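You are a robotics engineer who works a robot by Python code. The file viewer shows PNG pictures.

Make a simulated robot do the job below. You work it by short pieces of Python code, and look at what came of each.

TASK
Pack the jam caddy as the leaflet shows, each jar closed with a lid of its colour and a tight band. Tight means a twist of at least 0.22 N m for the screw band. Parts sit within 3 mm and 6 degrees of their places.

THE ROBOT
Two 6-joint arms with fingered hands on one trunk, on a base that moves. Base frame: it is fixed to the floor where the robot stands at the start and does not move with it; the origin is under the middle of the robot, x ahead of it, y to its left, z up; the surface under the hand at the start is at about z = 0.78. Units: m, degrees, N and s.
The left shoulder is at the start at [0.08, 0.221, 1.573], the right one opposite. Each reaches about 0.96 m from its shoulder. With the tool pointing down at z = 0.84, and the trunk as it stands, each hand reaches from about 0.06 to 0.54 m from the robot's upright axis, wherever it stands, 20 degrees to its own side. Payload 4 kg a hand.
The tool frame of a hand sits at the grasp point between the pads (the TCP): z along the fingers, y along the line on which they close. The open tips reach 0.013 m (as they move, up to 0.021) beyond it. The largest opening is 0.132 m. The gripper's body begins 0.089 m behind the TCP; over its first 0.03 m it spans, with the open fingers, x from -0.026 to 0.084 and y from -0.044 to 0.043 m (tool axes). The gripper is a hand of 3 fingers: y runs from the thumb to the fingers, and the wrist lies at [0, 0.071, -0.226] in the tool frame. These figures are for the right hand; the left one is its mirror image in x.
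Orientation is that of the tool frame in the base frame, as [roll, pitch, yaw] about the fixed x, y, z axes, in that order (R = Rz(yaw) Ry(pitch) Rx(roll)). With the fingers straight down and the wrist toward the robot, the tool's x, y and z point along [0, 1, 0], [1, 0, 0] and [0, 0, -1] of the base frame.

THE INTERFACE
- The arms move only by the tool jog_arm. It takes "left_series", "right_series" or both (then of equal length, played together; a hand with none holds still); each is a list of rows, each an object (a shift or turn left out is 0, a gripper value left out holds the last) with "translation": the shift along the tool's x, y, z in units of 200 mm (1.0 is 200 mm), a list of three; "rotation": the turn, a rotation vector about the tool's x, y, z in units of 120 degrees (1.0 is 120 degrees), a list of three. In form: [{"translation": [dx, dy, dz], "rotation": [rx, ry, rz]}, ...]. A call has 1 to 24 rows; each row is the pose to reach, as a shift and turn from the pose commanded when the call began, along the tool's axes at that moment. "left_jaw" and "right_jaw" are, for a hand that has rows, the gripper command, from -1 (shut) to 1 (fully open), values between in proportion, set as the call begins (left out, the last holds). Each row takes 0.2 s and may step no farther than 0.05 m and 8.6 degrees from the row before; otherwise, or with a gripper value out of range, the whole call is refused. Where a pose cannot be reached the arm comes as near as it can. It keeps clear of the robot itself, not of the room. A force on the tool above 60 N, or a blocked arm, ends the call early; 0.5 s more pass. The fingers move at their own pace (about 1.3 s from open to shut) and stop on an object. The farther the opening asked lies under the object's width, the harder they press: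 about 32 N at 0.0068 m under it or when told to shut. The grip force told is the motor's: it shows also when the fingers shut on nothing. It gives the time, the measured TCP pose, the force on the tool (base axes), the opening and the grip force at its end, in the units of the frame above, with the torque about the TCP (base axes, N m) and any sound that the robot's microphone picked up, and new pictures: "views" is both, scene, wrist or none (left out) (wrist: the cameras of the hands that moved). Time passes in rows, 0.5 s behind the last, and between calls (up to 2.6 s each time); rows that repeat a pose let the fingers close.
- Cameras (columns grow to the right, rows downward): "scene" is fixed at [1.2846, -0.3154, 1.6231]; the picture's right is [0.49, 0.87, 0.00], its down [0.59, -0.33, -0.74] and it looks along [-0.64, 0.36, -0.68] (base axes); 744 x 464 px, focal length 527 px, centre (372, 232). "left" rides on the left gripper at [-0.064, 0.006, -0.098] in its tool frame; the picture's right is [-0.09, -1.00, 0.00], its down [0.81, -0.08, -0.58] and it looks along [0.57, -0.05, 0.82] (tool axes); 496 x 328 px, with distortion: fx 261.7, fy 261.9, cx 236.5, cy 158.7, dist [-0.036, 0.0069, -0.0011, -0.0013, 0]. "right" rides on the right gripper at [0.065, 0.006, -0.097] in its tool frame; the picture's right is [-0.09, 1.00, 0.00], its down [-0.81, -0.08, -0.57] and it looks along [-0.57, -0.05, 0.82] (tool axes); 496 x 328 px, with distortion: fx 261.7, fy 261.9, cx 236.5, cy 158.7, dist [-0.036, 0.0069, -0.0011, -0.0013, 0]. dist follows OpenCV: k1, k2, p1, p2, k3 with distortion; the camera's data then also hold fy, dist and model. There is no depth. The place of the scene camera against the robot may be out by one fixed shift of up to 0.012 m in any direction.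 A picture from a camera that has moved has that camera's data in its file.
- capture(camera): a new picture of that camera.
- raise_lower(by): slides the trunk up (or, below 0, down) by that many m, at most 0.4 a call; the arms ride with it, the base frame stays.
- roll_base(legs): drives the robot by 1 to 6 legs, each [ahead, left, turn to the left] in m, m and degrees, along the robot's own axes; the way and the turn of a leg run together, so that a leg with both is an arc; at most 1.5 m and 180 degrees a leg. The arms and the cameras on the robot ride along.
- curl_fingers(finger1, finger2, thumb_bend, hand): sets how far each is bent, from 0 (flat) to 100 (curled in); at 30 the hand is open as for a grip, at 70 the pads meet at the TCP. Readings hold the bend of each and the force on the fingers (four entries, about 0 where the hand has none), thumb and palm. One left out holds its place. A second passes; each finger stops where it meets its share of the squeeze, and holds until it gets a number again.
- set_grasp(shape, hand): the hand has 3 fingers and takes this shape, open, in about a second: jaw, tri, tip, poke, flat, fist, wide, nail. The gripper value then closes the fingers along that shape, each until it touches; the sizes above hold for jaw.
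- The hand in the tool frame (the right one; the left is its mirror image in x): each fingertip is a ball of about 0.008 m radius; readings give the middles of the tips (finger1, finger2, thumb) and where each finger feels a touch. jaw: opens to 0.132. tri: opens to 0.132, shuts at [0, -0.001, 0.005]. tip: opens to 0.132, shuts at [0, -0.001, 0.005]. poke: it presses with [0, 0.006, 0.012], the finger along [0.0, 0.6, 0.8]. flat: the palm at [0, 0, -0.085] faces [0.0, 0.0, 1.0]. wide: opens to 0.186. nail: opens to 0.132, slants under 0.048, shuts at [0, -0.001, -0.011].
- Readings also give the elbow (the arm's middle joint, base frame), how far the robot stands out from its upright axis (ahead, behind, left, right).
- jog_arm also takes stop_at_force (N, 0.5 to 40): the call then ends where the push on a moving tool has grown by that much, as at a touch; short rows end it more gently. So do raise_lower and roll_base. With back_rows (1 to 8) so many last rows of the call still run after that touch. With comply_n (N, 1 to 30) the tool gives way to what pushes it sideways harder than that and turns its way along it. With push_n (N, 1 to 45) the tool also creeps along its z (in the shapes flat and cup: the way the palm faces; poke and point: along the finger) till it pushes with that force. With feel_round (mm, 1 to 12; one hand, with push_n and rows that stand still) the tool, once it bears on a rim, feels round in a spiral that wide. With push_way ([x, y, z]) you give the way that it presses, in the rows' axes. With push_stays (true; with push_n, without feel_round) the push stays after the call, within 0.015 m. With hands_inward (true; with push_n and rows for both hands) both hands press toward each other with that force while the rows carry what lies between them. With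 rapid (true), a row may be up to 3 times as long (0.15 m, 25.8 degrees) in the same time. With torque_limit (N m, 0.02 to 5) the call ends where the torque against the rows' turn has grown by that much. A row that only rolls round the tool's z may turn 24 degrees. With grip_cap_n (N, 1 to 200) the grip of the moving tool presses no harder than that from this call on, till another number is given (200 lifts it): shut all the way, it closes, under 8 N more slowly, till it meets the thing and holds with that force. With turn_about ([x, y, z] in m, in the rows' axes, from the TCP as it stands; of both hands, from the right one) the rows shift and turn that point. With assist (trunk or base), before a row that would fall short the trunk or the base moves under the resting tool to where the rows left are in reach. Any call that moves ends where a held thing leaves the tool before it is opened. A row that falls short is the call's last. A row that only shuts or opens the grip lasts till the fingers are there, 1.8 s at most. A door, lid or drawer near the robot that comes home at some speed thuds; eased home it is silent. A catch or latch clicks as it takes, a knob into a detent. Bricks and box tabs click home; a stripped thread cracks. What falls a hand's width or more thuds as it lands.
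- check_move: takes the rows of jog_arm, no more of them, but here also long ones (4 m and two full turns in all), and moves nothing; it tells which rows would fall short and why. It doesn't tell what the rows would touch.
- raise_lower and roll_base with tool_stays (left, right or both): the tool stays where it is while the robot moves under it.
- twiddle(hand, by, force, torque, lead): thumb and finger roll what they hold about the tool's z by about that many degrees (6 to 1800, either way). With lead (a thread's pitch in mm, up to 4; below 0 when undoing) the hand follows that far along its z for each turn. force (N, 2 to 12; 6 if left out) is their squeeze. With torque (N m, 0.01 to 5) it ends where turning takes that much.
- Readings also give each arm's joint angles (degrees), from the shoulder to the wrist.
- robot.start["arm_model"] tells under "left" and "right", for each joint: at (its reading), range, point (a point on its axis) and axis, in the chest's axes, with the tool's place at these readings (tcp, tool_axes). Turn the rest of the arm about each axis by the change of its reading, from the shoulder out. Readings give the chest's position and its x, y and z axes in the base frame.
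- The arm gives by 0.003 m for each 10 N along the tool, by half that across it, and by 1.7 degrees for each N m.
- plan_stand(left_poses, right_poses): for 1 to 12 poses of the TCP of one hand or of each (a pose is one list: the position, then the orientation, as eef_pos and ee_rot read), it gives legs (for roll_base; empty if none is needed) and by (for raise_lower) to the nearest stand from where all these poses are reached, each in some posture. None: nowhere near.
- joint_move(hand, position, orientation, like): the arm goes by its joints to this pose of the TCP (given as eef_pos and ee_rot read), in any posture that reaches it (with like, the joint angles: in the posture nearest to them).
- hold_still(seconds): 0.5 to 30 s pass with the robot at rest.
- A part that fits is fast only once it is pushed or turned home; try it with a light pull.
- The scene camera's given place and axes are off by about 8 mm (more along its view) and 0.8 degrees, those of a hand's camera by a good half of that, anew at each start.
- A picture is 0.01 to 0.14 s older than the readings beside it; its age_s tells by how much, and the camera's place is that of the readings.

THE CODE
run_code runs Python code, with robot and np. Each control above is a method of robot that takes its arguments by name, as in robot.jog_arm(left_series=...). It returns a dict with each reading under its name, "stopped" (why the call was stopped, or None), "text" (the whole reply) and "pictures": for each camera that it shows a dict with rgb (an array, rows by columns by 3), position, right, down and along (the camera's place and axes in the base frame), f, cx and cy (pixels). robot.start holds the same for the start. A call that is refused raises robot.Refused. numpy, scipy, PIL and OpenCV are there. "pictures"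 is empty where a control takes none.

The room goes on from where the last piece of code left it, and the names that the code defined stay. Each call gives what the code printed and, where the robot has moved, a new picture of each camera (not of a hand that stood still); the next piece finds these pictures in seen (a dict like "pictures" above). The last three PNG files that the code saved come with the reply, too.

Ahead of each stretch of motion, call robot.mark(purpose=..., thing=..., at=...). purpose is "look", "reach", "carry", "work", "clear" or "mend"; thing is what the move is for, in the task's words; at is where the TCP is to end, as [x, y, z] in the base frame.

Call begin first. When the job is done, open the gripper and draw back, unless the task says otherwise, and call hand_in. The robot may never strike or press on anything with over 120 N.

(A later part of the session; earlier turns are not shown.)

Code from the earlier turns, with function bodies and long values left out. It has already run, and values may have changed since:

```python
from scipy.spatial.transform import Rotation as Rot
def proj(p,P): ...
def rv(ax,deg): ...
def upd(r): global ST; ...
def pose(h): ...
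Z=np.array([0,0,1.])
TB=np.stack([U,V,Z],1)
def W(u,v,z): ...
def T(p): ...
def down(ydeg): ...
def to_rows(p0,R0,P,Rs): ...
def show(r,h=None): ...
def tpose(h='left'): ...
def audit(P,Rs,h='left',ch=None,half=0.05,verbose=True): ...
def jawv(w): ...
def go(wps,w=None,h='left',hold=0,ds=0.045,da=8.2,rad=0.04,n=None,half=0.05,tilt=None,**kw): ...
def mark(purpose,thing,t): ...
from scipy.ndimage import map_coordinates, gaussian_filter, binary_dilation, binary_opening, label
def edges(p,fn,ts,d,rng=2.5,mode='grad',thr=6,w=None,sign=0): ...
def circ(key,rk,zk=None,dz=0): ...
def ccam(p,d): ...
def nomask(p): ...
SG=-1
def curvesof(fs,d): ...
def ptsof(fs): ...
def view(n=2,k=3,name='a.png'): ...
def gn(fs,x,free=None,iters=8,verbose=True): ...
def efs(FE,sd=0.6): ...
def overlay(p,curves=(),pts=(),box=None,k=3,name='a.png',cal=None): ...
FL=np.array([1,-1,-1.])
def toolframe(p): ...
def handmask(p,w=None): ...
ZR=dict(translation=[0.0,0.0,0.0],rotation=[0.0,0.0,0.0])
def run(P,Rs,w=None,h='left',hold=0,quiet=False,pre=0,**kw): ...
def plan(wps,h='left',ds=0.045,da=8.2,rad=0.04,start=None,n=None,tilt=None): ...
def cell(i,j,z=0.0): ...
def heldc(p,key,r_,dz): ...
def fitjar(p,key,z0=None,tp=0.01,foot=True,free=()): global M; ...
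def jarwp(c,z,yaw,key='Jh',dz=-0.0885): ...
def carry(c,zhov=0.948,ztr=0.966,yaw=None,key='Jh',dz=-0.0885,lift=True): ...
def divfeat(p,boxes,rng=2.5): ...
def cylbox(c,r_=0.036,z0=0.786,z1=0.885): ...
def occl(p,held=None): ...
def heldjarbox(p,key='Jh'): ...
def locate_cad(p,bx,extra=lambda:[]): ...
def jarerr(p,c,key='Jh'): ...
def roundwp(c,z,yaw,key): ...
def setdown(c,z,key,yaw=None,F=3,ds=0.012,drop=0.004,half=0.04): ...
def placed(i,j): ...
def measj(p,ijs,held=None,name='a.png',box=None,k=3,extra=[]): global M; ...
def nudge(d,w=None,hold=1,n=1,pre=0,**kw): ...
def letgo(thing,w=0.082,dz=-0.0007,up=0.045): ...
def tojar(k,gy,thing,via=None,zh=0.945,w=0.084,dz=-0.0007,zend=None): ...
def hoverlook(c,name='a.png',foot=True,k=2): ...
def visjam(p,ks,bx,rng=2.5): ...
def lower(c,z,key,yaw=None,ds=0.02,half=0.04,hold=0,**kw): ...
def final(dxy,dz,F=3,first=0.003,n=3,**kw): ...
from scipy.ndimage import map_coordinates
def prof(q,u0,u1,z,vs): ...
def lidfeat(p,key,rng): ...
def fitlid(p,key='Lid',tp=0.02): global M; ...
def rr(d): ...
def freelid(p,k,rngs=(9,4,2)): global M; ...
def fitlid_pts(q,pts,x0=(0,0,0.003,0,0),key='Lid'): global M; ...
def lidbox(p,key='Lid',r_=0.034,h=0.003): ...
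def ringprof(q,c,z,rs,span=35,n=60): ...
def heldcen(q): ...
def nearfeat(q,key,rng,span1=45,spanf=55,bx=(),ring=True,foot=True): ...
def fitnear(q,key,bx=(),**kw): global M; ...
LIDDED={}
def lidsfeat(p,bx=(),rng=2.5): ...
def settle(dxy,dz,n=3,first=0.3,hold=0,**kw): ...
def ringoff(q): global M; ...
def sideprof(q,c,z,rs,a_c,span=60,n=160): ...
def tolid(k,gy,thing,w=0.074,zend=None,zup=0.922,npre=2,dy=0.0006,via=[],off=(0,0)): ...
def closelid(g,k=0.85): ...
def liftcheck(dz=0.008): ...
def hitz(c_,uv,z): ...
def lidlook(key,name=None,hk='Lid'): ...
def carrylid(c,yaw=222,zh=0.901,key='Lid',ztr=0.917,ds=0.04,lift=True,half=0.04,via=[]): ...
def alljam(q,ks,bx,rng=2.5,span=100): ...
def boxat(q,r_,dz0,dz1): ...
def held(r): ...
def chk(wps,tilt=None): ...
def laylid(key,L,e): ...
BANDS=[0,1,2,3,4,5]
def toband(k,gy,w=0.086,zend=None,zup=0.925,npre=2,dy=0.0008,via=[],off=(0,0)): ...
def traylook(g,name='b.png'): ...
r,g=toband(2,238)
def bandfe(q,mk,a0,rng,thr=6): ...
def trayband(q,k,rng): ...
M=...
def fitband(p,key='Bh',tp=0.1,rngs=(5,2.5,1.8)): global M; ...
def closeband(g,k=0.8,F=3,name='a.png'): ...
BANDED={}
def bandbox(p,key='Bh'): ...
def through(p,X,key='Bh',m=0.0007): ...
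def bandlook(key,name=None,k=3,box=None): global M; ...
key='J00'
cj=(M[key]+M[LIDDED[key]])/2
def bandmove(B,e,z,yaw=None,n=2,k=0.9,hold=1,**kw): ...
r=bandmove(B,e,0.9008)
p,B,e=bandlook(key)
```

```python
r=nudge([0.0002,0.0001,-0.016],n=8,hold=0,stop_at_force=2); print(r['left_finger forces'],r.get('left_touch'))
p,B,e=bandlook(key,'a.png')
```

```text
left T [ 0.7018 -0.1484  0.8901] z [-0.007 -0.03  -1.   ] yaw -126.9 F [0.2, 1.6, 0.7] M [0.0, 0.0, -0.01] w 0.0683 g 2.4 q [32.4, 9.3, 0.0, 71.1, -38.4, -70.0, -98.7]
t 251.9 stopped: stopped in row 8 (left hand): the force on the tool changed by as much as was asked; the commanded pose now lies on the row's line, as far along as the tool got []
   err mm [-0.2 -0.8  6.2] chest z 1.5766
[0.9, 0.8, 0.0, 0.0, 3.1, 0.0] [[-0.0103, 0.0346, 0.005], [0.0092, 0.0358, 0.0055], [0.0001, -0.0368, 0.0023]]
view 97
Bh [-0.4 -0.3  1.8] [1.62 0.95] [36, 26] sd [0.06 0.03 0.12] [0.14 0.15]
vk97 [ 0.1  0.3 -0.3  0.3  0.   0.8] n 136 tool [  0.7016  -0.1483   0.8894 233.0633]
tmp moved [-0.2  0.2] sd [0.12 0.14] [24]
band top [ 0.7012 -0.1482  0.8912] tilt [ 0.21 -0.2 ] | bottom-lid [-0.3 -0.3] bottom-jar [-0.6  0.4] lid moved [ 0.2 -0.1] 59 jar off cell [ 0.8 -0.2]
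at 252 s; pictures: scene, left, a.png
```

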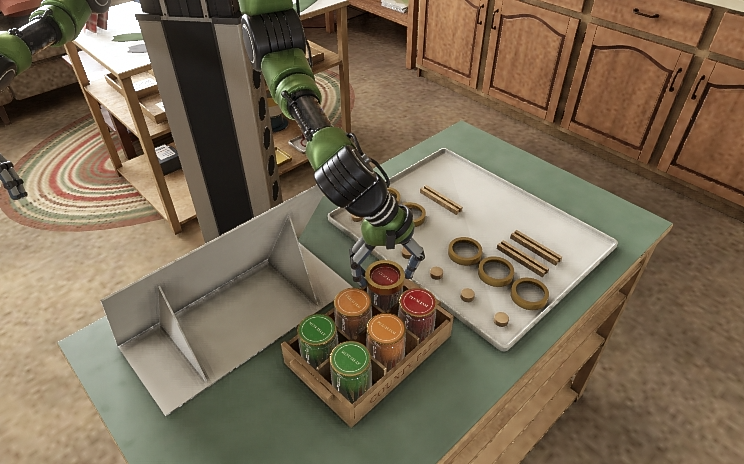

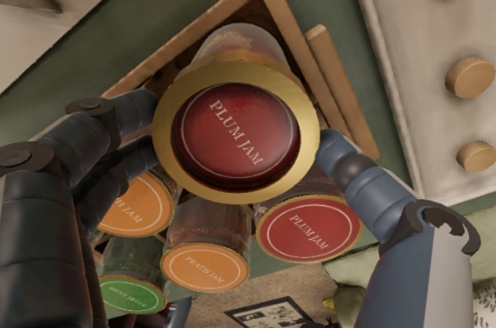

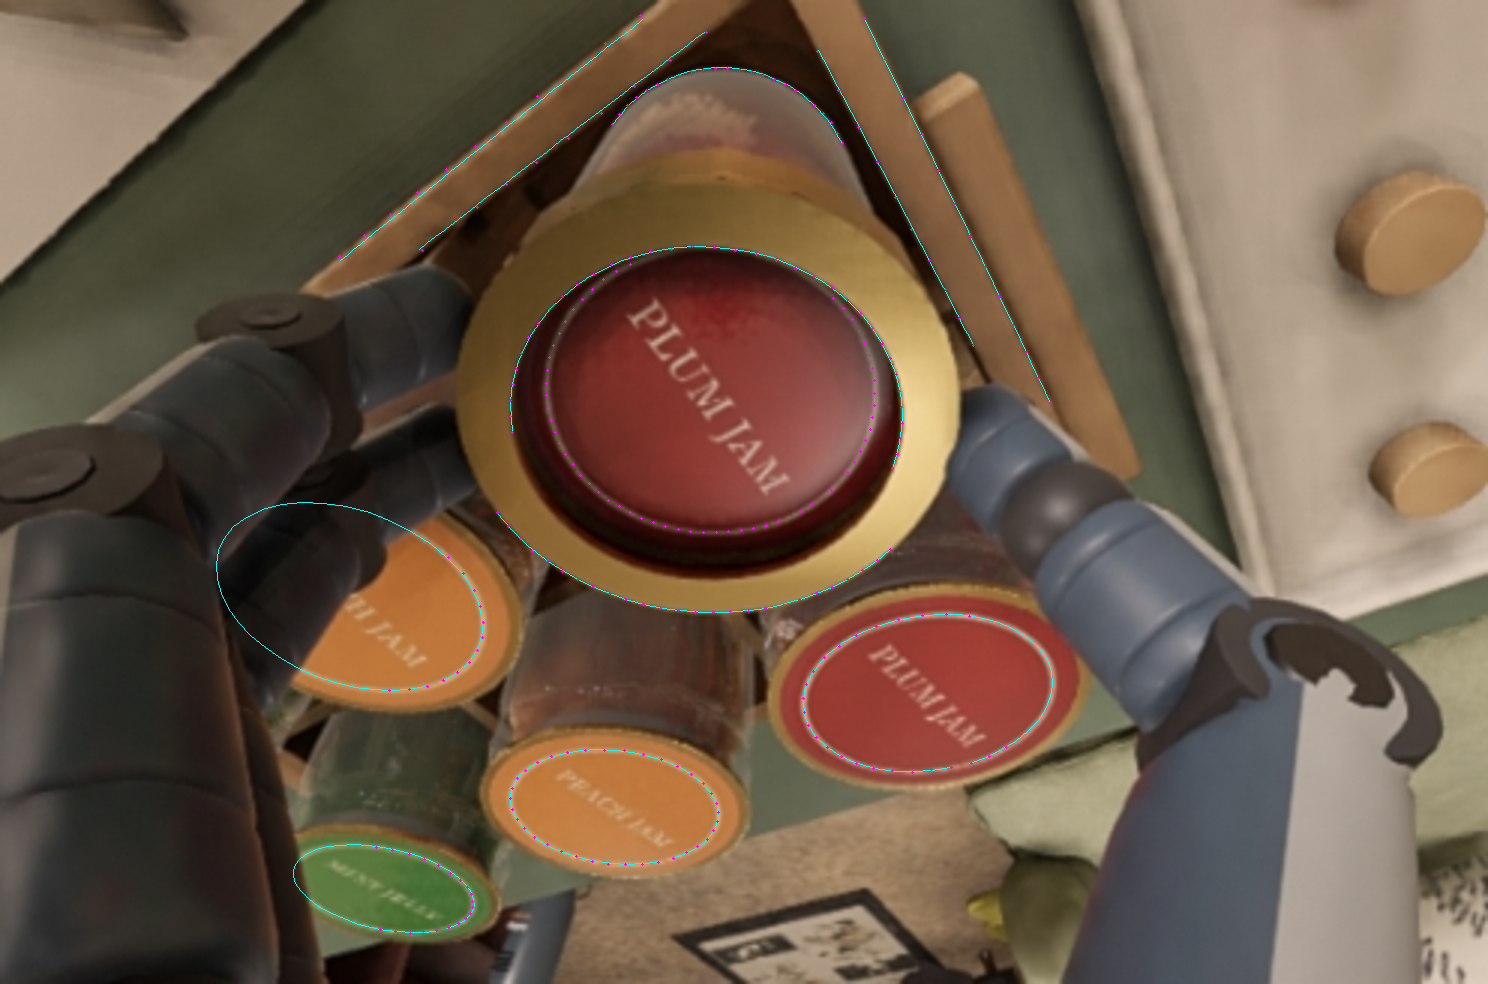

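```python
def turnabout(c,deg,dz,n,**kw):
    "turn the tool clockwise about the vertical through c"
    p0,R0=pose('left'); C=W(c[0],c[1],0); P=[];Rs=[]
    for f in np.linspace(0,1,n+1)[1:]:
        Q=rv(Z,-deg*f); P.append(C+Q@(p0-C)+[0,0,dz*f]); Rs.append(Q@R0)
    P=np.array(P); Rs=np.array(Rs); assert audit(P,Rs,half=0.045); return run(P,Rs,**kw)
mark('work','screw band',[B[0],B[1],0.889])
r=turnabout(B,28,-0.0012,4,hold=1); print(r['left_finger forces'],r.get('left_touch'))
p,B,e=bandlook(key,'a.png',k=2)
```

```text
audit n=4 stretch 0.627 jointmargin 45 bend>=53 stand 0.042 column 0.131 jump 8 ok
left T [ 0.7006 -0.1488  0.888 ] z [-0.022 -0.024 -0.999] yaw -154.8 F [-1.3, 0.9, 1.7] M [0.03, -0.04, 0.06] w 0.0683 g 1.8 q [35.0, 5.3, 0.0, 75.9, -29.2, -53.6, -127.7]
t 253.3 stopped: None []
   err mm [-1.  -0.3 -0.2] chest z 1.5767
[1.2, 1.4, 0.0, 0.1, 2.2, 0.0] [[-0.0093, 0.0364, 0.0055], [0.0106, 0.0355, 0.0052], [0.0003, -0.036, 0.0028]]
view 98
Bh [-0.  -1.   2.4] [1.8 1.3] [33, 26] sd [0.07 0.04 0.14] [0.15 0.2 ]
vk98 [ 0.7 -0.1  0.5 -0.3 -0.2  0.1] n 182 tool [  0.7013  -0.1488   0.8886 205.0921]
tmp moved [-1.3 -1.1] sd [0.16 0.13] [24]
band top [ 0.7004 -0.1492  0.891 ] tilt [ 0.18 -0.63] | bottom-lid [-0.4 -0.2] bottom-jar [-0.3  0.9] lid moved [-0.6 -1. ] 36 jar off cell [-0.3 -1.5]
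at 253 s; pictures: scene, left, a.png
```

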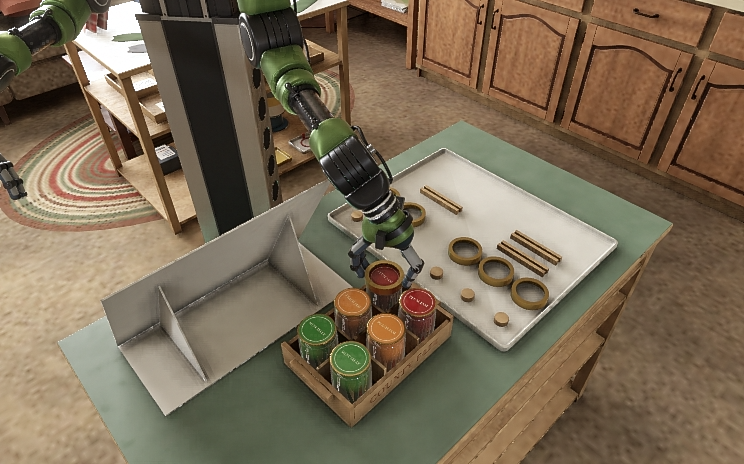

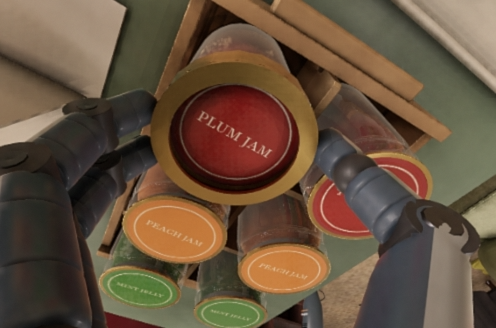

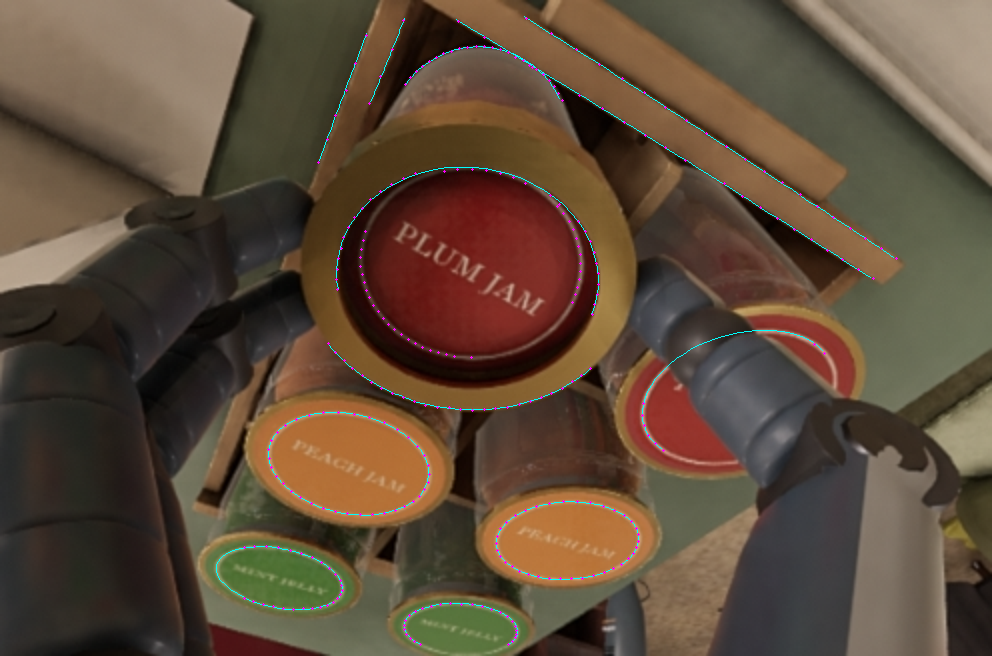

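```python
def rollrows(deg,step=24,z0=0):
    n=int(np.ceil(abs(deg)/step-1e-9)); return [{'translation':[0,0,z0/0.2],'rotation':[0,0,float(a/120)]} for a in np.linspace(0,deg,n+1)[1:]]
M[key]=M['tmp']-[-0.0004,0.00025]; cb=(B[:2]+M[key])/2; t=tpose()
mark('reach','screw band',[cb[0],cb[1],0.904])
P,Rs=plan([[t[0],t[1],0.902,t[3]],[cb[0],cb[1],0.909,t[3]]],n=2); p0,R0=pose('left')
r=run(np.r_[[p0],P],np.r_[[R0],Rs],w=0.076,hold=0)
print(robot.check_move(left_series=rollrows(-275))['text']); print(r["left joints allow a turn about the tool's z of"])
p=view(name='a.png',k=2)
```

```text
left T [ 0.7005 -0.1488  0.909 ] z [-0.002 -0.001 -1.   ] yaw -154.9 F [0.2, -0.4, -0.5] M [-0.02, -0.01, -0.01] w 0.075 g 0.0 q [34.0, 4.0, 0.0, 80.7, -30.5, -56.5, -128.0]
t 255.0 stopped: None []
   err mm [-0.1  0.7  0. ] chest z 1.5767
every row is in reach
left fingertips at the last pose, as now bent (base frame): [[0.692, 0.065, 0.904], [0.675, 0.048, 0.904], [0.748, -0.01, 0.906]]
[30.0, -320.0]
view 99
at 255 s; pictures: scene, left, a.png
```

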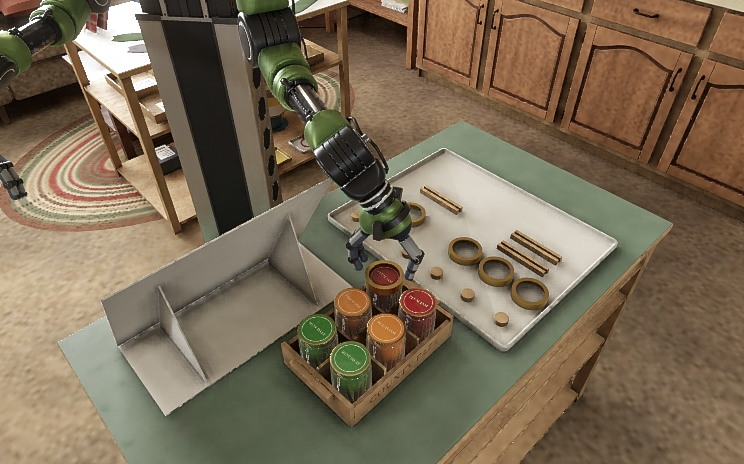

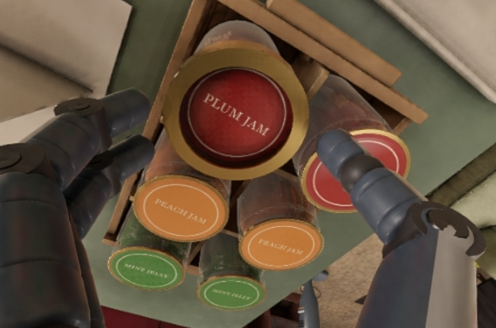

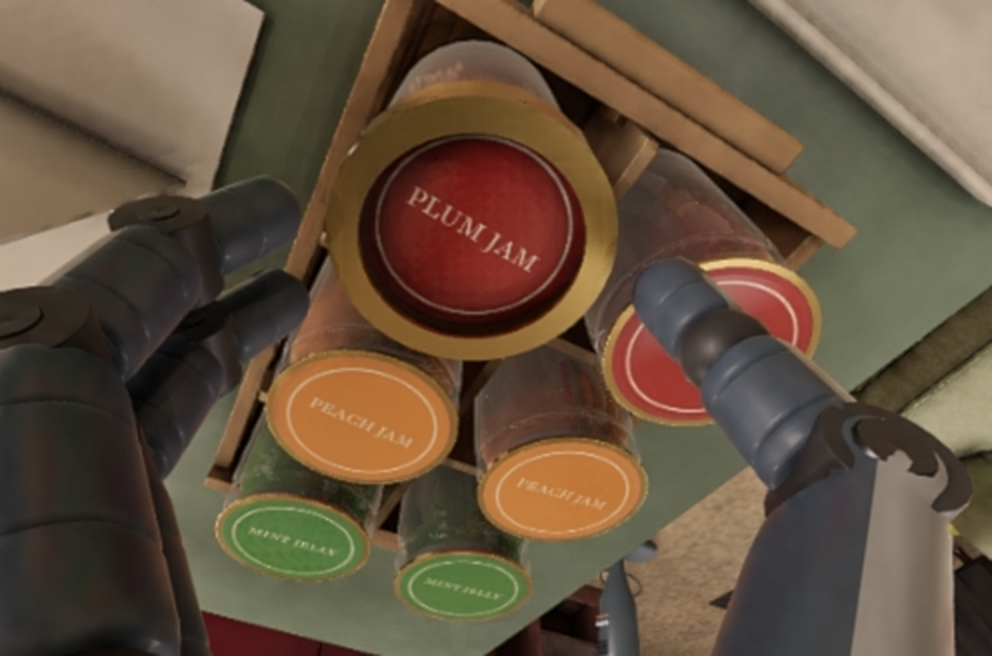

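```python
def wcirc(key,rk):
    def fn(d,t):
        c=d[key]; rr=d[rk][0]; x=rr*np.cos(t); y=rr*np.sin(t); return np.stack([c[0]+x,c[1]+y,c[2]-c[3]*x-c[4]*y],1)@TB.T
    return fn
def textangle(p,c,z=0.883):
    "direction of the lid's lettering in table axes, modulo 180"
    c_=ccam(p,dict(M)); gx=np.arange(-0.021,0.021,0.0004); X,Y=np.meshgrid(gx,gx); m=np.hypot(X,Y)<0.0215
    uv=proj(c_,np.stack([c[0]+X.ravel(),c[1]+Y.ravel(),z+0*X.ravel()],1)@TB.T); im=map_coordinates(p['rgb'][...,2].astype(float),[uv[:,1],uv[:,0]],order=1).reshape(X.shape)
    h=np.clip(gaussian_filter(im,0.7)-gaussian_filter(im,4)-4,0,None)**2*m; C=np.cov(np.stack([X.ravel(),Y.ravel()]),aweights=h.ravel()+1e-9); w_,v=np.linalg.eigh(C)
    return np.degrees(np.arctan2(v[1,1],v[0,1]))%180
def banded_feats(p,skip=None):
    out=[]
    for k,bk in BANDED.items():
        if k!=skip:
            d=T(p['position'])[:2]-M[bk][:2]; a0=np.arctan2(d[1],d[0]); f1=wcirc(bk,'rbi2'); e=edges(p,f1,a0+np.radians(np.linspace(-90,90,18)),M,2.5,'grad',6)
            if len(e[0])>5: out.append((f1,e))
    return out
def onjar(key,name=None,k=2,p=None):
    global M
    if p is None: p=view(name=None)
    handmask(p); bk='B'+key[1:]; lk=LIDDED[key]; keep=dict(LIDDED); del LIDDED[key]; bx=cylbox(M[bk][:2],0.037,0.87,M[bk][2])+sum([cylbox(M[b][:2],0.037,0.87,0.886) for k_,b in BANDED.items() if k_!=key],[])
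    for k_ in BANDED: LIDDED.pop(k_,None)
    try: fs=locate_cad(p,occl(p,bx),extra=lambda:lidsfeat(p,bx=bx)+banded_feats(p,key))
    finally: LIDDED.clear(); LIDDED.update(keep)
    x0=M[bk].copy(); d=T(p['position'])[:2]-x0[:2]; a0=np.arctan2(d[1],d[0])
    for rng in (6,3,1.8):
        f1=wcirc(bk,'rbi2'); f2=wcirc(bk,'rbo')
        fb=[(f1,edges(p,f1,a0+np.radians(np.linspace(-95,95,36)),M,rng,'grad',6)),(f2,edges(p,f2,a0+np.radians(np.linspace(120,240,26)),M,min(rng,4),'grad',6))]
        M,sd=gn([lambda d:(d[bk]-x0)/[0.003,0.003,0.004,0.02,0.02]]+efs([(p,fb)],0.3),M,free=[bk],verbose=False)
    fn=circ(lk,'rlw','zlj'); ts=np.linspace(0,2*np.pi,72,endpoint=False); l0=M[lk].copy(); M[lk]=(l0+M[bk][:2])/2
    for rng in (4,2,1.5):
        fl=[(fn,edges(p,fn,a0+np.radians(np.linspace(50,310,50)),M,rng,'ridge',10,w=[0,0,1]))]; M,sd2=gn([lambda d:(d[lk]-l0)/0.003]+efs([(p,fl)],0.4),M,free=[lk],verbose=False)
    B=M[bk]; cc=cell(int(key[1]),int(key[2]))[:2]; M[key]=B[:2].copy()
    print('band z %.4f'%B[2],'tilt',np.degrees(B[3:]).round(2),'off cell',((B[:2]-cc)*1000).round(1),'lid off cell',((M[lk]-cc)*1000).round(1),'hand-band',((tpose()[:2]-B[:2])*1000).round(1),'text %.1f'%textangle(p,M[lk]),[len(e[0]) for f,e in fb+fl])
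    if name: overlay(p,curvesof(fb+fs,M),ptsof(fb+fs+fl),name=name,k=k)
    return p,B
M['B00']=np.array([B[0],B[1],B[2],0,0.]); p,B=onjar(key,p=p)
def roll(deg,w=None,pre=0,hold=0,step=24,**kw):
    rows=[ZR]*pre+rollrows(deg,step); rows+=[rows[-1]]*hold
    if w is not None: kw['left_jaw']=jawv(w)
    r=upd(robot.jog_arm(left_series=rows,**kw)); show(r,'left'); print('   fingers',r['left_finger forces'],r.get('left_touch'),r['left_fingertips']); return r
r=roll(-275,w=0.051,hold=1)
p,B=onjar(key,'a.png')
```

```text
vk99 [ 0.3 -0.3  0.4  0.2 -0.1  0.1] n 214 tool [  0.7007  -0.1493   0.9091 205.0469]
band z 0.8907 tilt [0.01 0.  ] off cell [-0.5 -0.6] lid off cell [-0.2 -0.3] hand-band [ 0.3 -0.2] text 178.6 [33, 26, 50]
left T [ 0.7006 -0.1492  0.9085] z [ 0.002 -0.003 -1.   ] yaw 120.2 F [0.0, 0.7, -0.1] M [-0.02, -0.01, 0.0] w 0.0511 g 0.0 q [47.4, 6.0, 0.0, 78.1, 36.9, -64.7, 112.6]
t 258.1 stopped: None []
   fingers [0.1, 0.0, 0.0, 0.0, 0.0, 0.0] None [[-0.0122, 0.033, 0.0047], [0.0118, 0.0329, 0.0055], [-0.0002, -0.0342, 0.0034]]
view 100
vk100 [-0.1 -0.2  0.5 -0.3 -0.2 -0.7] n 63 tool [  0.7002  -0.1497   0.9089 120.1445]
band z 0.8898 tilt [-0.5  -1.18] off cell [-1.4 -1.7] lid off cell [-0.4 -0.3] hand-band [0.7 0.4] text 178.4 [31, 23, 50]
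at 258 s; pictures: scene, left, a.png
```

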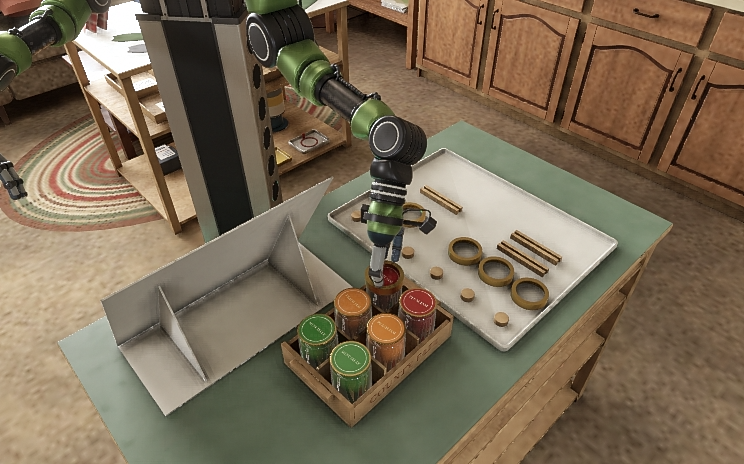

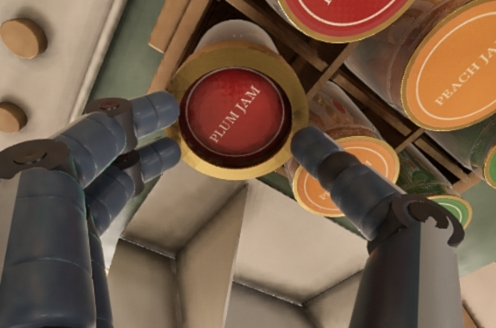

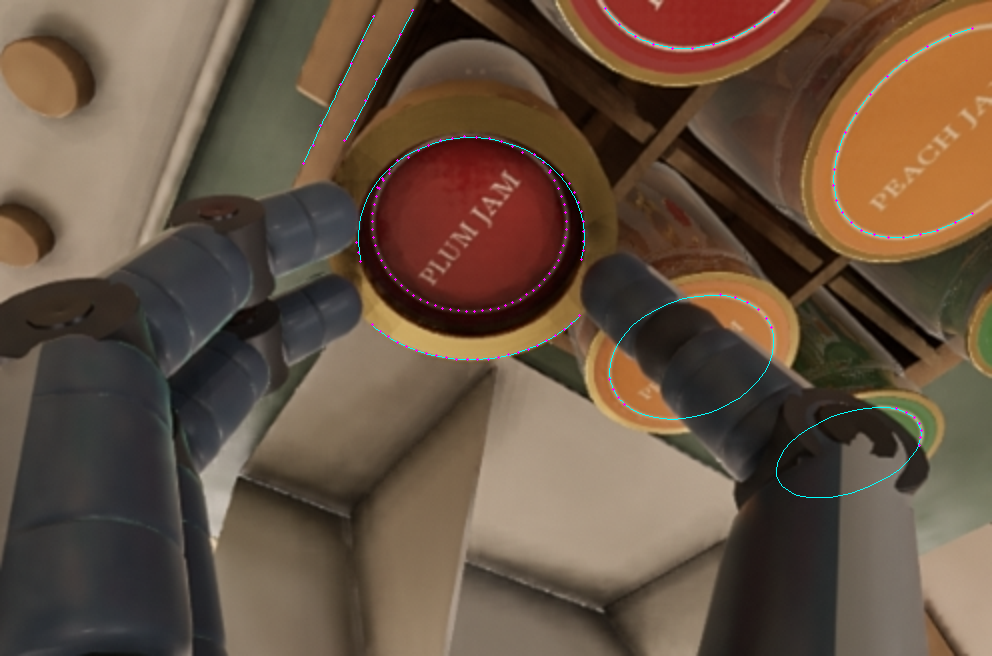

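```python
M['B00']=np.array([0.7004,-0.149,0.8907,0,0.])
def drive(d,deg,F,tq,pre=2,step=24,hold=0,**kw):
    "shift by d (table axes), press with F and roll clockwise"
    R0=pose('left')[1]; tr=[float(a) for a in R0.T@(W(*d)-W(0,0,0))/0.2]
    rows=[{'translation':tr,'rotation':[0,0,0]}]*(1+pre)+[{'translation':tr,'rotation':x['rotation']} for x in rollrows(deg,step)]; rows+=[rows[-1]]*hold
    r=upd(robot.jog_arm(left_series=rows,push_n=F,torque_limit=tq,**kw)); show(r,'left'); print('   fingers',r['left_finger forces'],r.get('left_touch'),r['left_fingertips'],r.get('left_mean force')); return r
mark('work','screw band',[0.7004,-0.149,0.898])
r=drive([0.0002,0.0006,-0.0045],120,15,0.2)
print(r['text'].split('\n')[-3:])
p,B=onjar(key,'a.png',k=3)
```

```text
left T [ 0.7028 -0.1494  0.9022] z [ 0.016  0.    -1.   ] yaw 0.4 F [-0.7, -1.4, 13.9] M [0.05, -0.39, 0.05] w 0.0508 g 0.1 q [41.3, 27.7, 0.0, 45.8, 6.3, -112.3, 9.5]
t 260.5 stopped: None []
   fingers [7.3, 5.5, 0.1, 0.0, 2.7, 0.0] [[-0.0092, 0.0342, 0.0137], [0.0106, 0.0338, 0.0151], [0.0011, -0.0361, 0.013]] [[-0.0117, 0.034, 0.0049], [0.0119, 0.0339, 0.0049], [0.0007, -0.0336, 0.0037]] None
['stands out: [0.541, 0.29, 0.633, 0.347]', 'chest position: [0.0642, -0.136, 1.5763]', 'chest axes: [[0.8065, -0.5913, -0.0005], [0.5913, 0.8065, 0.0006], [0.0, -0.0007, 1.0]]']
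view 101
vk101 [-0.3 -0.2  0.2 -0.1  0.2 -0.2] n 25 tool [ 0.7015 -0.1492  0.9024  0.3099]
band z 0.8849 tilt [-0.94 -3.01] off cell [-0.3  1.6] lid off cell [1.4 0.1] hand-band [ 0.9 -2.4] text 177.3 [30, 22, 50]
at 261 s; pictures: scene, left, a.png
```

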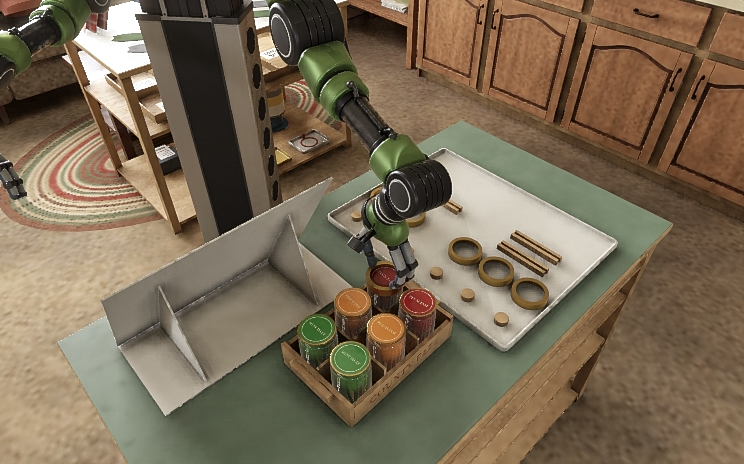

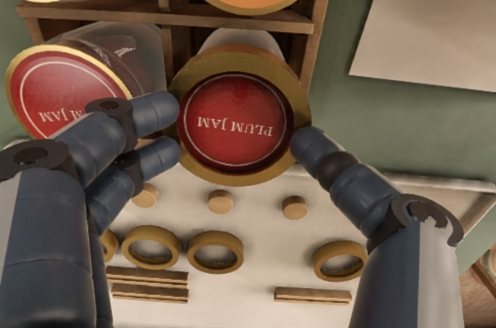

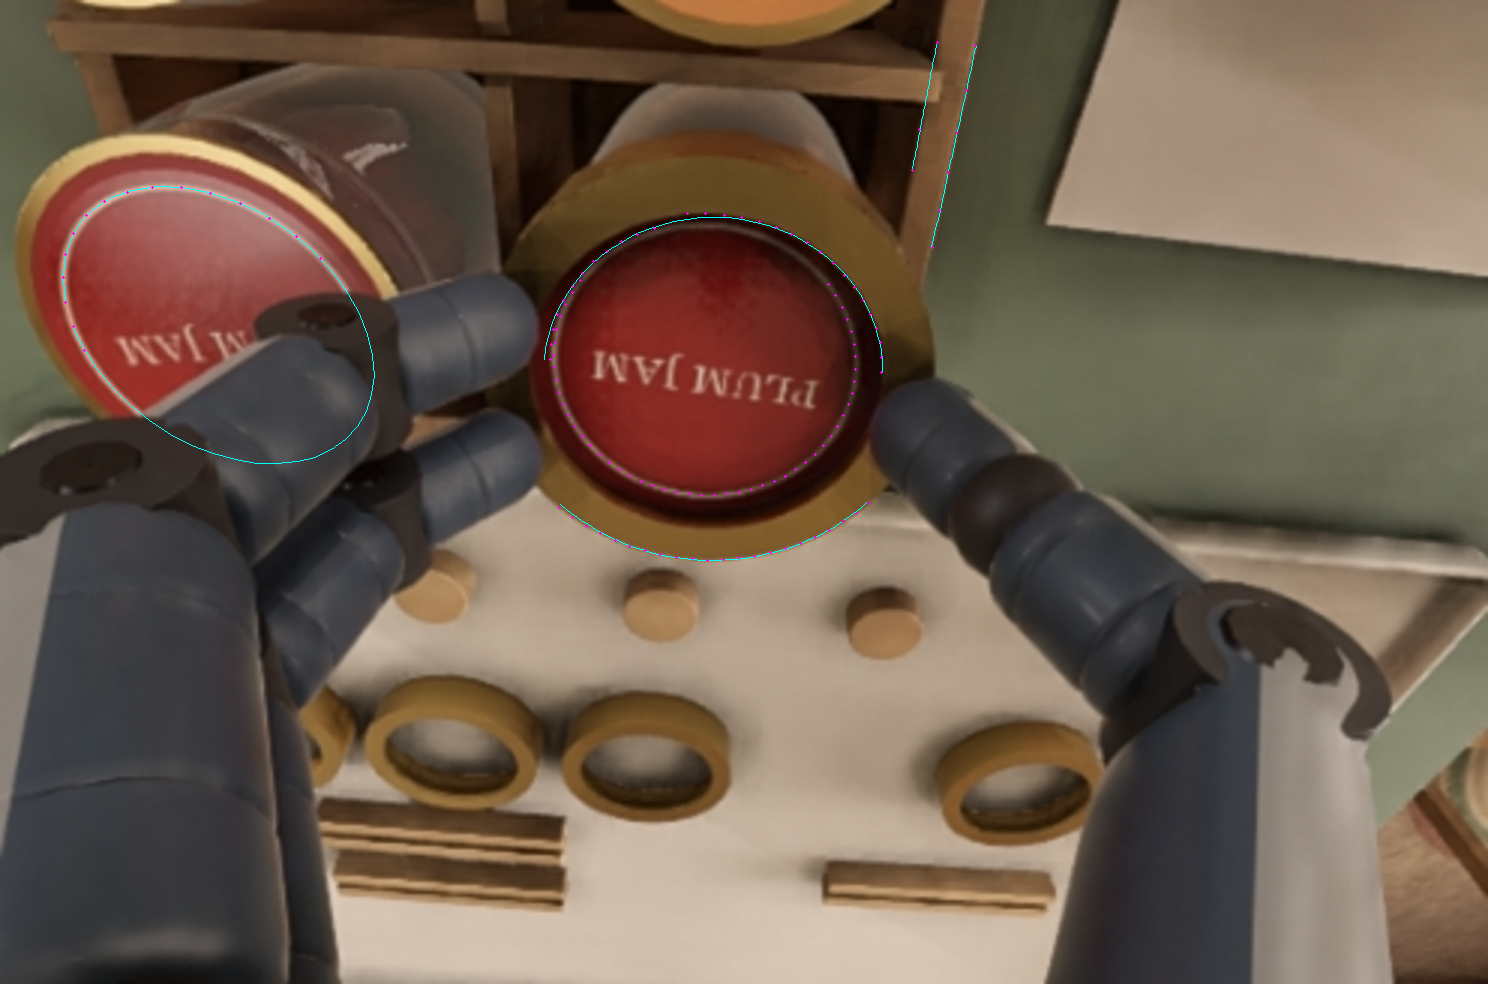

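```python
def edges2(p,fn,ts,rng,w,sign,thr):
    return edges(p,fn,ts,M,rng,'grad',thr,w=w,sign=sign)
def fitonjar(p,bk,x0,sg=None,z_sd=0.004,rngs=(5,3,1.8)):
    global M
    d=T(p['position'])[:2]-x0[:2]; a0=np.arctan2(d[1],d[0]); M[bk]=x0.copy()
    for rng in rngs:
        f1=wcirc(bk,'rbi2'); f2=wcirc(bk,'rbo')
        fb=[(f1,edges2(p,f1,a0+np.radians(np.linspace(-95,95,36)),rng,[1,1,-2],SG,6)),(f2,edges(p,f2,a0+np.radians(np.linspace(120,240,26)),M,min(rng,4),'grad',6,w=[1,1,-2])),
            (f2,edges(p,f2,a0+np.radians(np.r_[np.linspace(62,110,10),np.linspace(-110,-62,10)]),M,min(rng,3),'grad',6,w=[1,1,-2]))]
        M,sd=gn([lambda d:(d[bk]-x0)/[0.003,0.003,z_sd,0.02,0.02]]+efs([(p,fb)],0.3),M,free=[bk],verbose=False)
    return fb,sd[bk]
for SG in (1,-1):
    fb,sd=fitonjar(p,'B00',np.array([0.7015,-0.1486,0.8893,0,0.])); print(SG,M['B00'][:3].round(4),np.degrees(M['B00'][3:]).round(2),[len(e[0]) for f,e in fb],(sd*1000).round(2))
    if SG==1: overlay(p,curvesof(fb,M),ptsof(fb),name='a.png',k=6,box=(140,30,330,200))
    else: overlay(p,curvesof(fb,M),ptsof(fb),name='b.png',k=6,box=(140,30,330,200))
```

```text
1 [ 0.7016 -0.1478  0.8878] [0.17 0.54] [1, 23, 3] [0.21 0.23 0.48 7.07 8.37]
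-1 [ 0.702  -0.1489  0.8889] [0.8  0.31] [26, 23, 4] [0.06 0.11 0.26 3.3  4.73]
at 261 s; pictures: a.png, b.png
```

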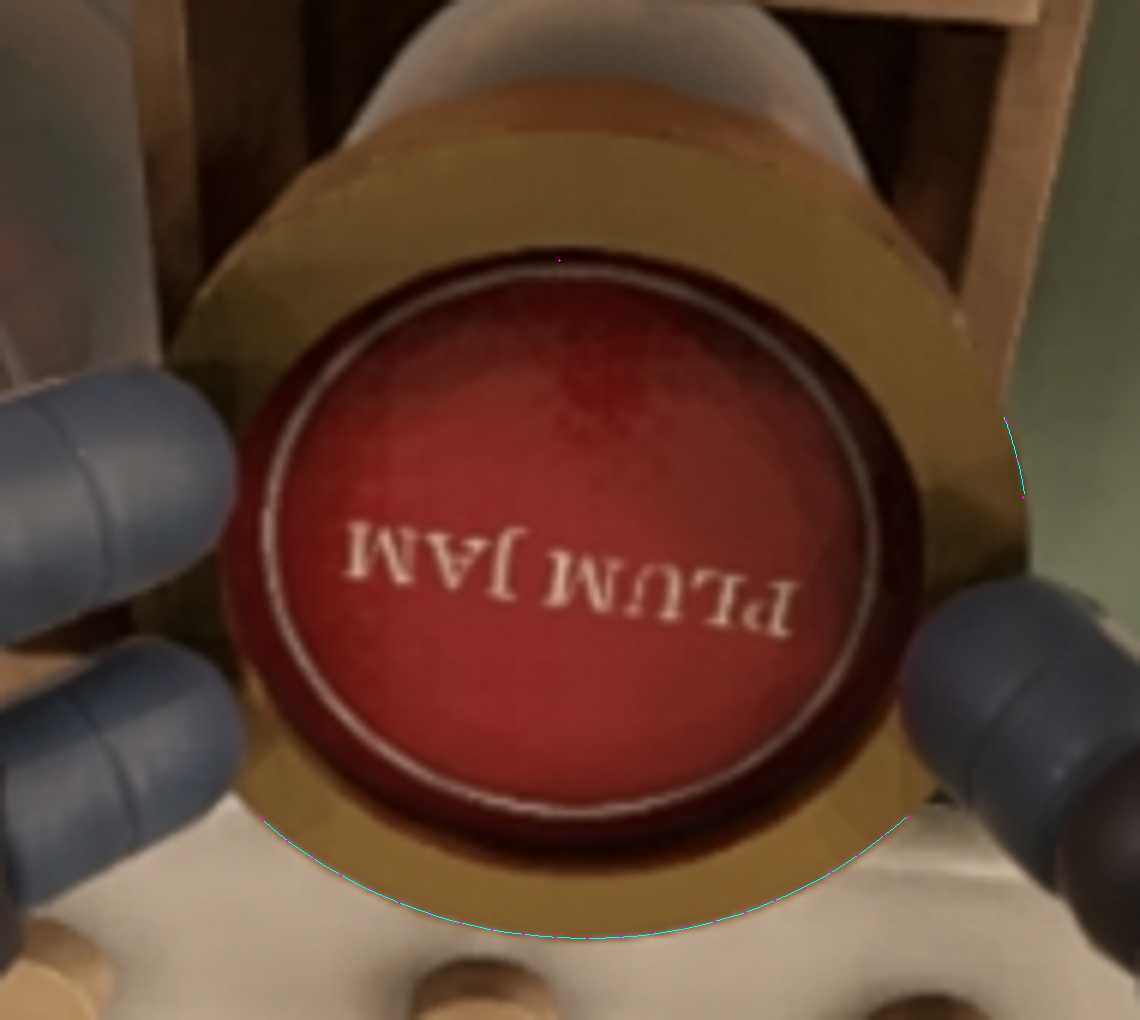

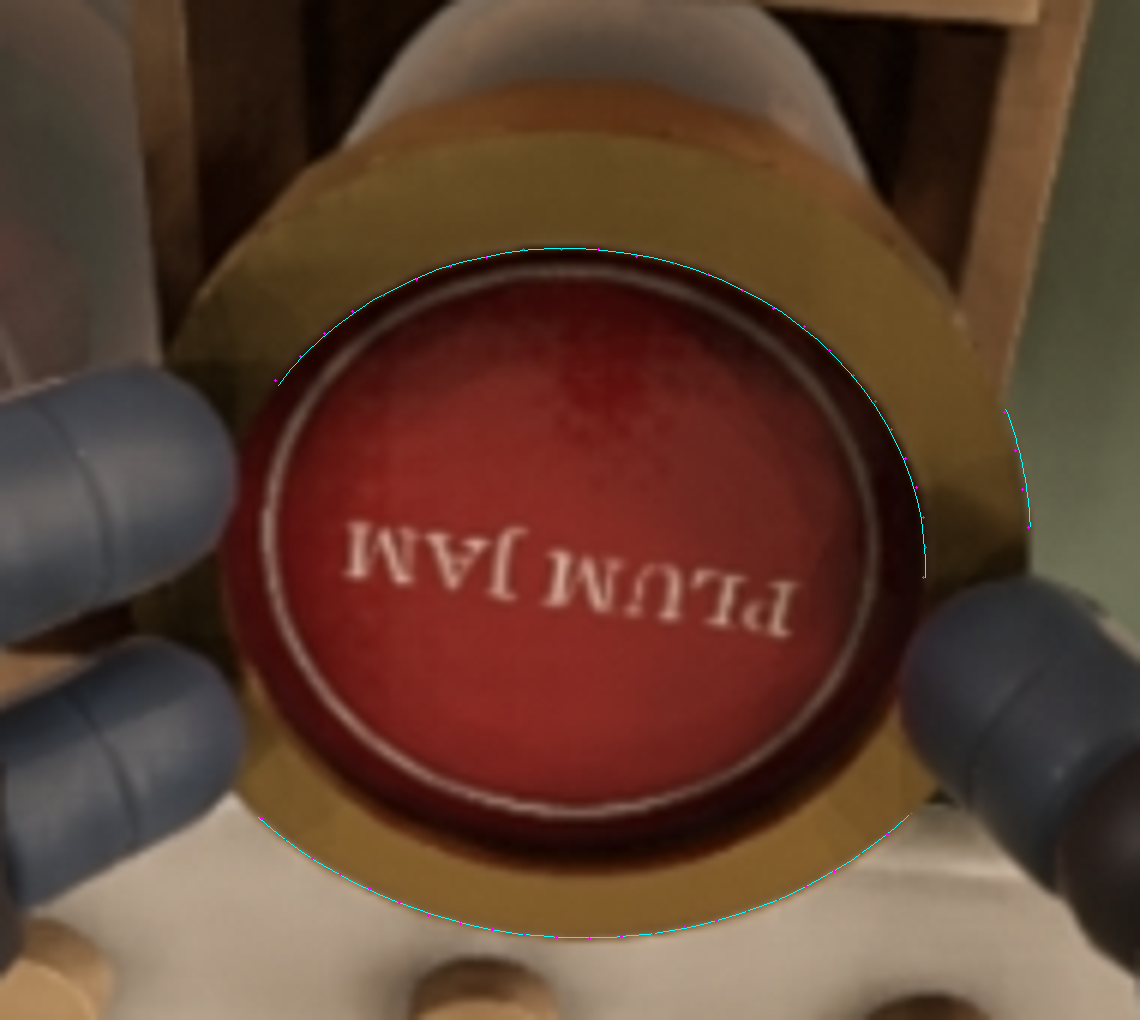

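```python
SG=-1
def onjar(key,name=None,k=2,p=None,z=None):
    global M
    if p is None: p=view(name=None)
    handmask(p); bk='B'+key[1:]; lk=LIDDED[key]; keep=dict(LIDDED); del LIDDED[key]; bx=cylbox(M[bk][:2],0.037,0.87,M[bk][2])+sum([cylbox(M[b][:2],0.037,0.87,0.886) for k_,b in BANDED.items() if k_!=key],[])
    for k_ in BANDED: LIDDED.pop(k_,None)
    try: fs=locate_cad(p,occl(p,bx),extra=lambda:lidsfeat(p,bx=bx)+banded_feats(p,key))
    finally: LIDDED.clear(); LIDDED.update(keep)
    d=T(p['position'])[:2]-M[bk][:2]; a0=np.arctan2(d[1],d[0])
    fn=circ(lk,'rlw','zlj'); l0=M[lk].copy()
    for rng in (6,3,1.5):
        fl=[(fn,edges(p,fn,a0+np.radians(np.linspace(50,310,50)),M,rng,'ridge',10,w=[0,0,1]))]; M,sd2=gn([lambda d:(d[lk]-l0)/0.003]+efs([(p,fl)],0.4),M,free=[lk],verbose=False)
    x0=np.r_[M[bk][:2]+M[lk]-l0,z or M[bk][2],0,0]; fb,sd=fitonjar(p,bk,x0)
    B=M[bk]; cc=cell(int(key[1]),int(key[2]))[:2]; M[key]=B[:2].copy()
    print('band z %.4f'%B[2],'tilt',np.degrees(B[3:]).round(2),'off cell',((B[:2]-cc)*1000).round(1),'lid off cell',((M[lk]-cc)*1000).round(1),'hand-band',((tpose()[:2]-B[:2])*1000).round(1),'text %.1f'%textangle(p,M[lk]),[len(e[0]) for f,e in fb+fl])
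    if name: overlay(p,curvesof(fb[:2]+fs,M),ptsof(fb+fs+fl),name=name,k=k)
    return p,B.copy()
r=drive([0,0,0],174,15,0.2,pre=-1)
p,B=onjar(key,'a.png',k=3,z=tpose()[2]-0.0133)
```

```text
left T [ 0.7016 -0.1488  0.8992] z [-0.008 -0.004 -1.   ] yaw -173.9 F [0.7, -0.6, 10.7] M [-0.15, 0.37, -0.01] w 0.0528 g 0.2 q [37.1, 2.9, 0.0, 80.4, -16.6, -46.4, -153.2]
t 263.1 stopped: None []
   fingers [7.1, 3.7, 0.0, 0.0, 0.4, 0.0] [[-0.0078, 0.0352, 0.0147], [0.0095, 0.0335, 0.015], [-0.0002, -0.037, 0.0132]] [[-0.0122, 0.0355, 0.0055], [0.0122, 0.0326, 0.0049], [0.0007, -0.0336, 0.0037]] None
view 102
vk102 [-0.2 -0.8  0.3 -0.2  0.4 -0.1] n 189 tool [  0.7015  -0.1498   0.8998 186.0614]
band z 0.8865 tilt [-0.53 -0.13] off cell [-0.3 -0.6] lid off cell [-0.3 -0.2] hand-band [ 0.9 -0.8] text 176.2 [13, 22, 4, 37]
at 263 s; pictures: scene, left, a.png
```

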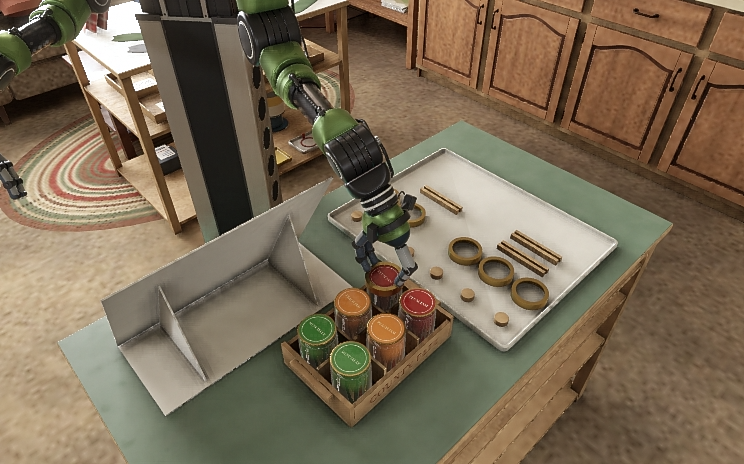

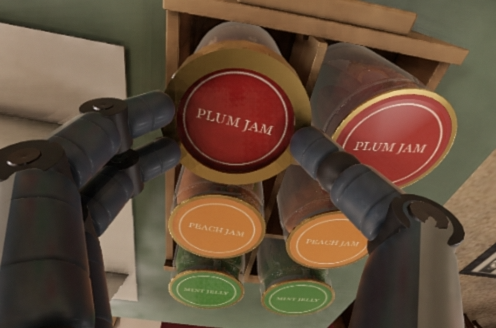

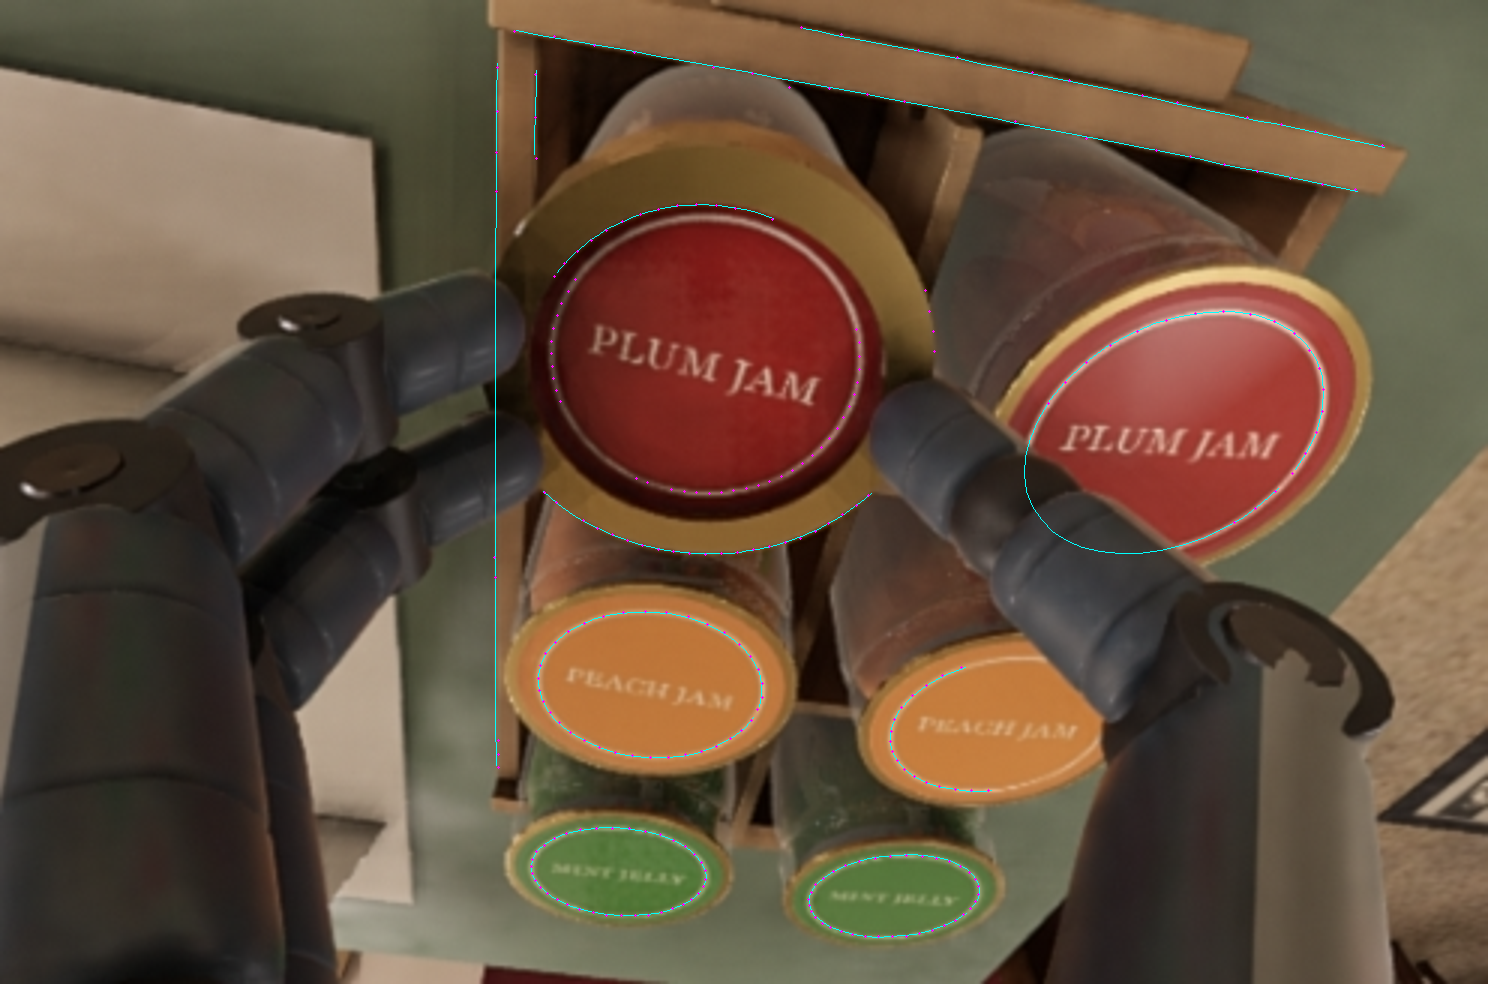

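```python
def rewind(deg,up,w=None,tilt0=None,c=None,step=24):
    "lift off (levelling the hand, centring it over c), then roll back"
    p0,R0=pose('left'); t=tpose(); tgt_=W(*(t[:2] if c is None else c),t[2]+up); R1=down(t[3])
    r0=to_rows(p0,R0,[tgt_],[R1])[0]; rows=[r0]; dR=R0.T@R1
    n=int(np.ceil(abs(deg)/step)); prev=np.array(r0['rotation'])
    for a in np.linspace(0,deg,n+1)[1:]:
        q_=Rot.from_matrix(dR@Rot.from_rotvec([0,0,np.radians(a)]).as_matrix()).as_rotvec(); 
        if abs(a)>180: q_=q_*(1-2*np.pi/np.linalg.norm(q_))
        rows.append({'translation':r0['translation'],'rotation':[float(x) for x in np.degrees(q_)/120]})
    kw={} if w is None else {'left_jaw':jawv(w)}
    r=upd(robot.jog_arm(left_series=rows,**kw)); show(r,'left'); return r
mark('reach','screw band',[B[0],B[1],0.903])
t=tpose(); rows=[{'translation':[0,0,-0.009/0.2],'rotation':[0,0,0]}]+rollrows(-168,z0=-0.009)
r=upd(robot.jog_arm(left_series=rows+[rows[-1]],left_jaw=jawv(0.046))); show(r,'left'); print(r['left_fingertips'])
p,B=onjar(key,'a.png',k=2)
```

```text
left T [ 0.6979 -0.1499  0.901 ] z [-0.019 -0.009 -1.   ] yaw -164.3 F [0.6, 0.0, 0.7] M [0.04, 0.04, -0.05] w 0.0478 g 3.2 q [35.5, 3.3, 0.0, 80.4, -23.9, -51.4, -139.9]
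t 264.3 stopped: stopped in row 3 (left hand): the held thing left the tool; the commanded pose is now the measured one []
[[-0.0111, 0.033, 0.0045], [0.0114, 0.0301, 0.0044], [0.0005, -0.0322, 0.0045]]
view 103
vk103 [-0.2 -0.6  1.2  0.5 -1.2 -3.5] n 171 tool [  0.6981  -0.1495   0.902  194.8436]
band z 0.8870 tilt [0.31 0.06] off cell [-4.3 -0.5] lid off cell [-4.4 -0.2] hand-band [ 1.4 -0.6] text 179.1 [15, 10, 4, 24]
at 264 s; pictures: scene, left, a.png
```

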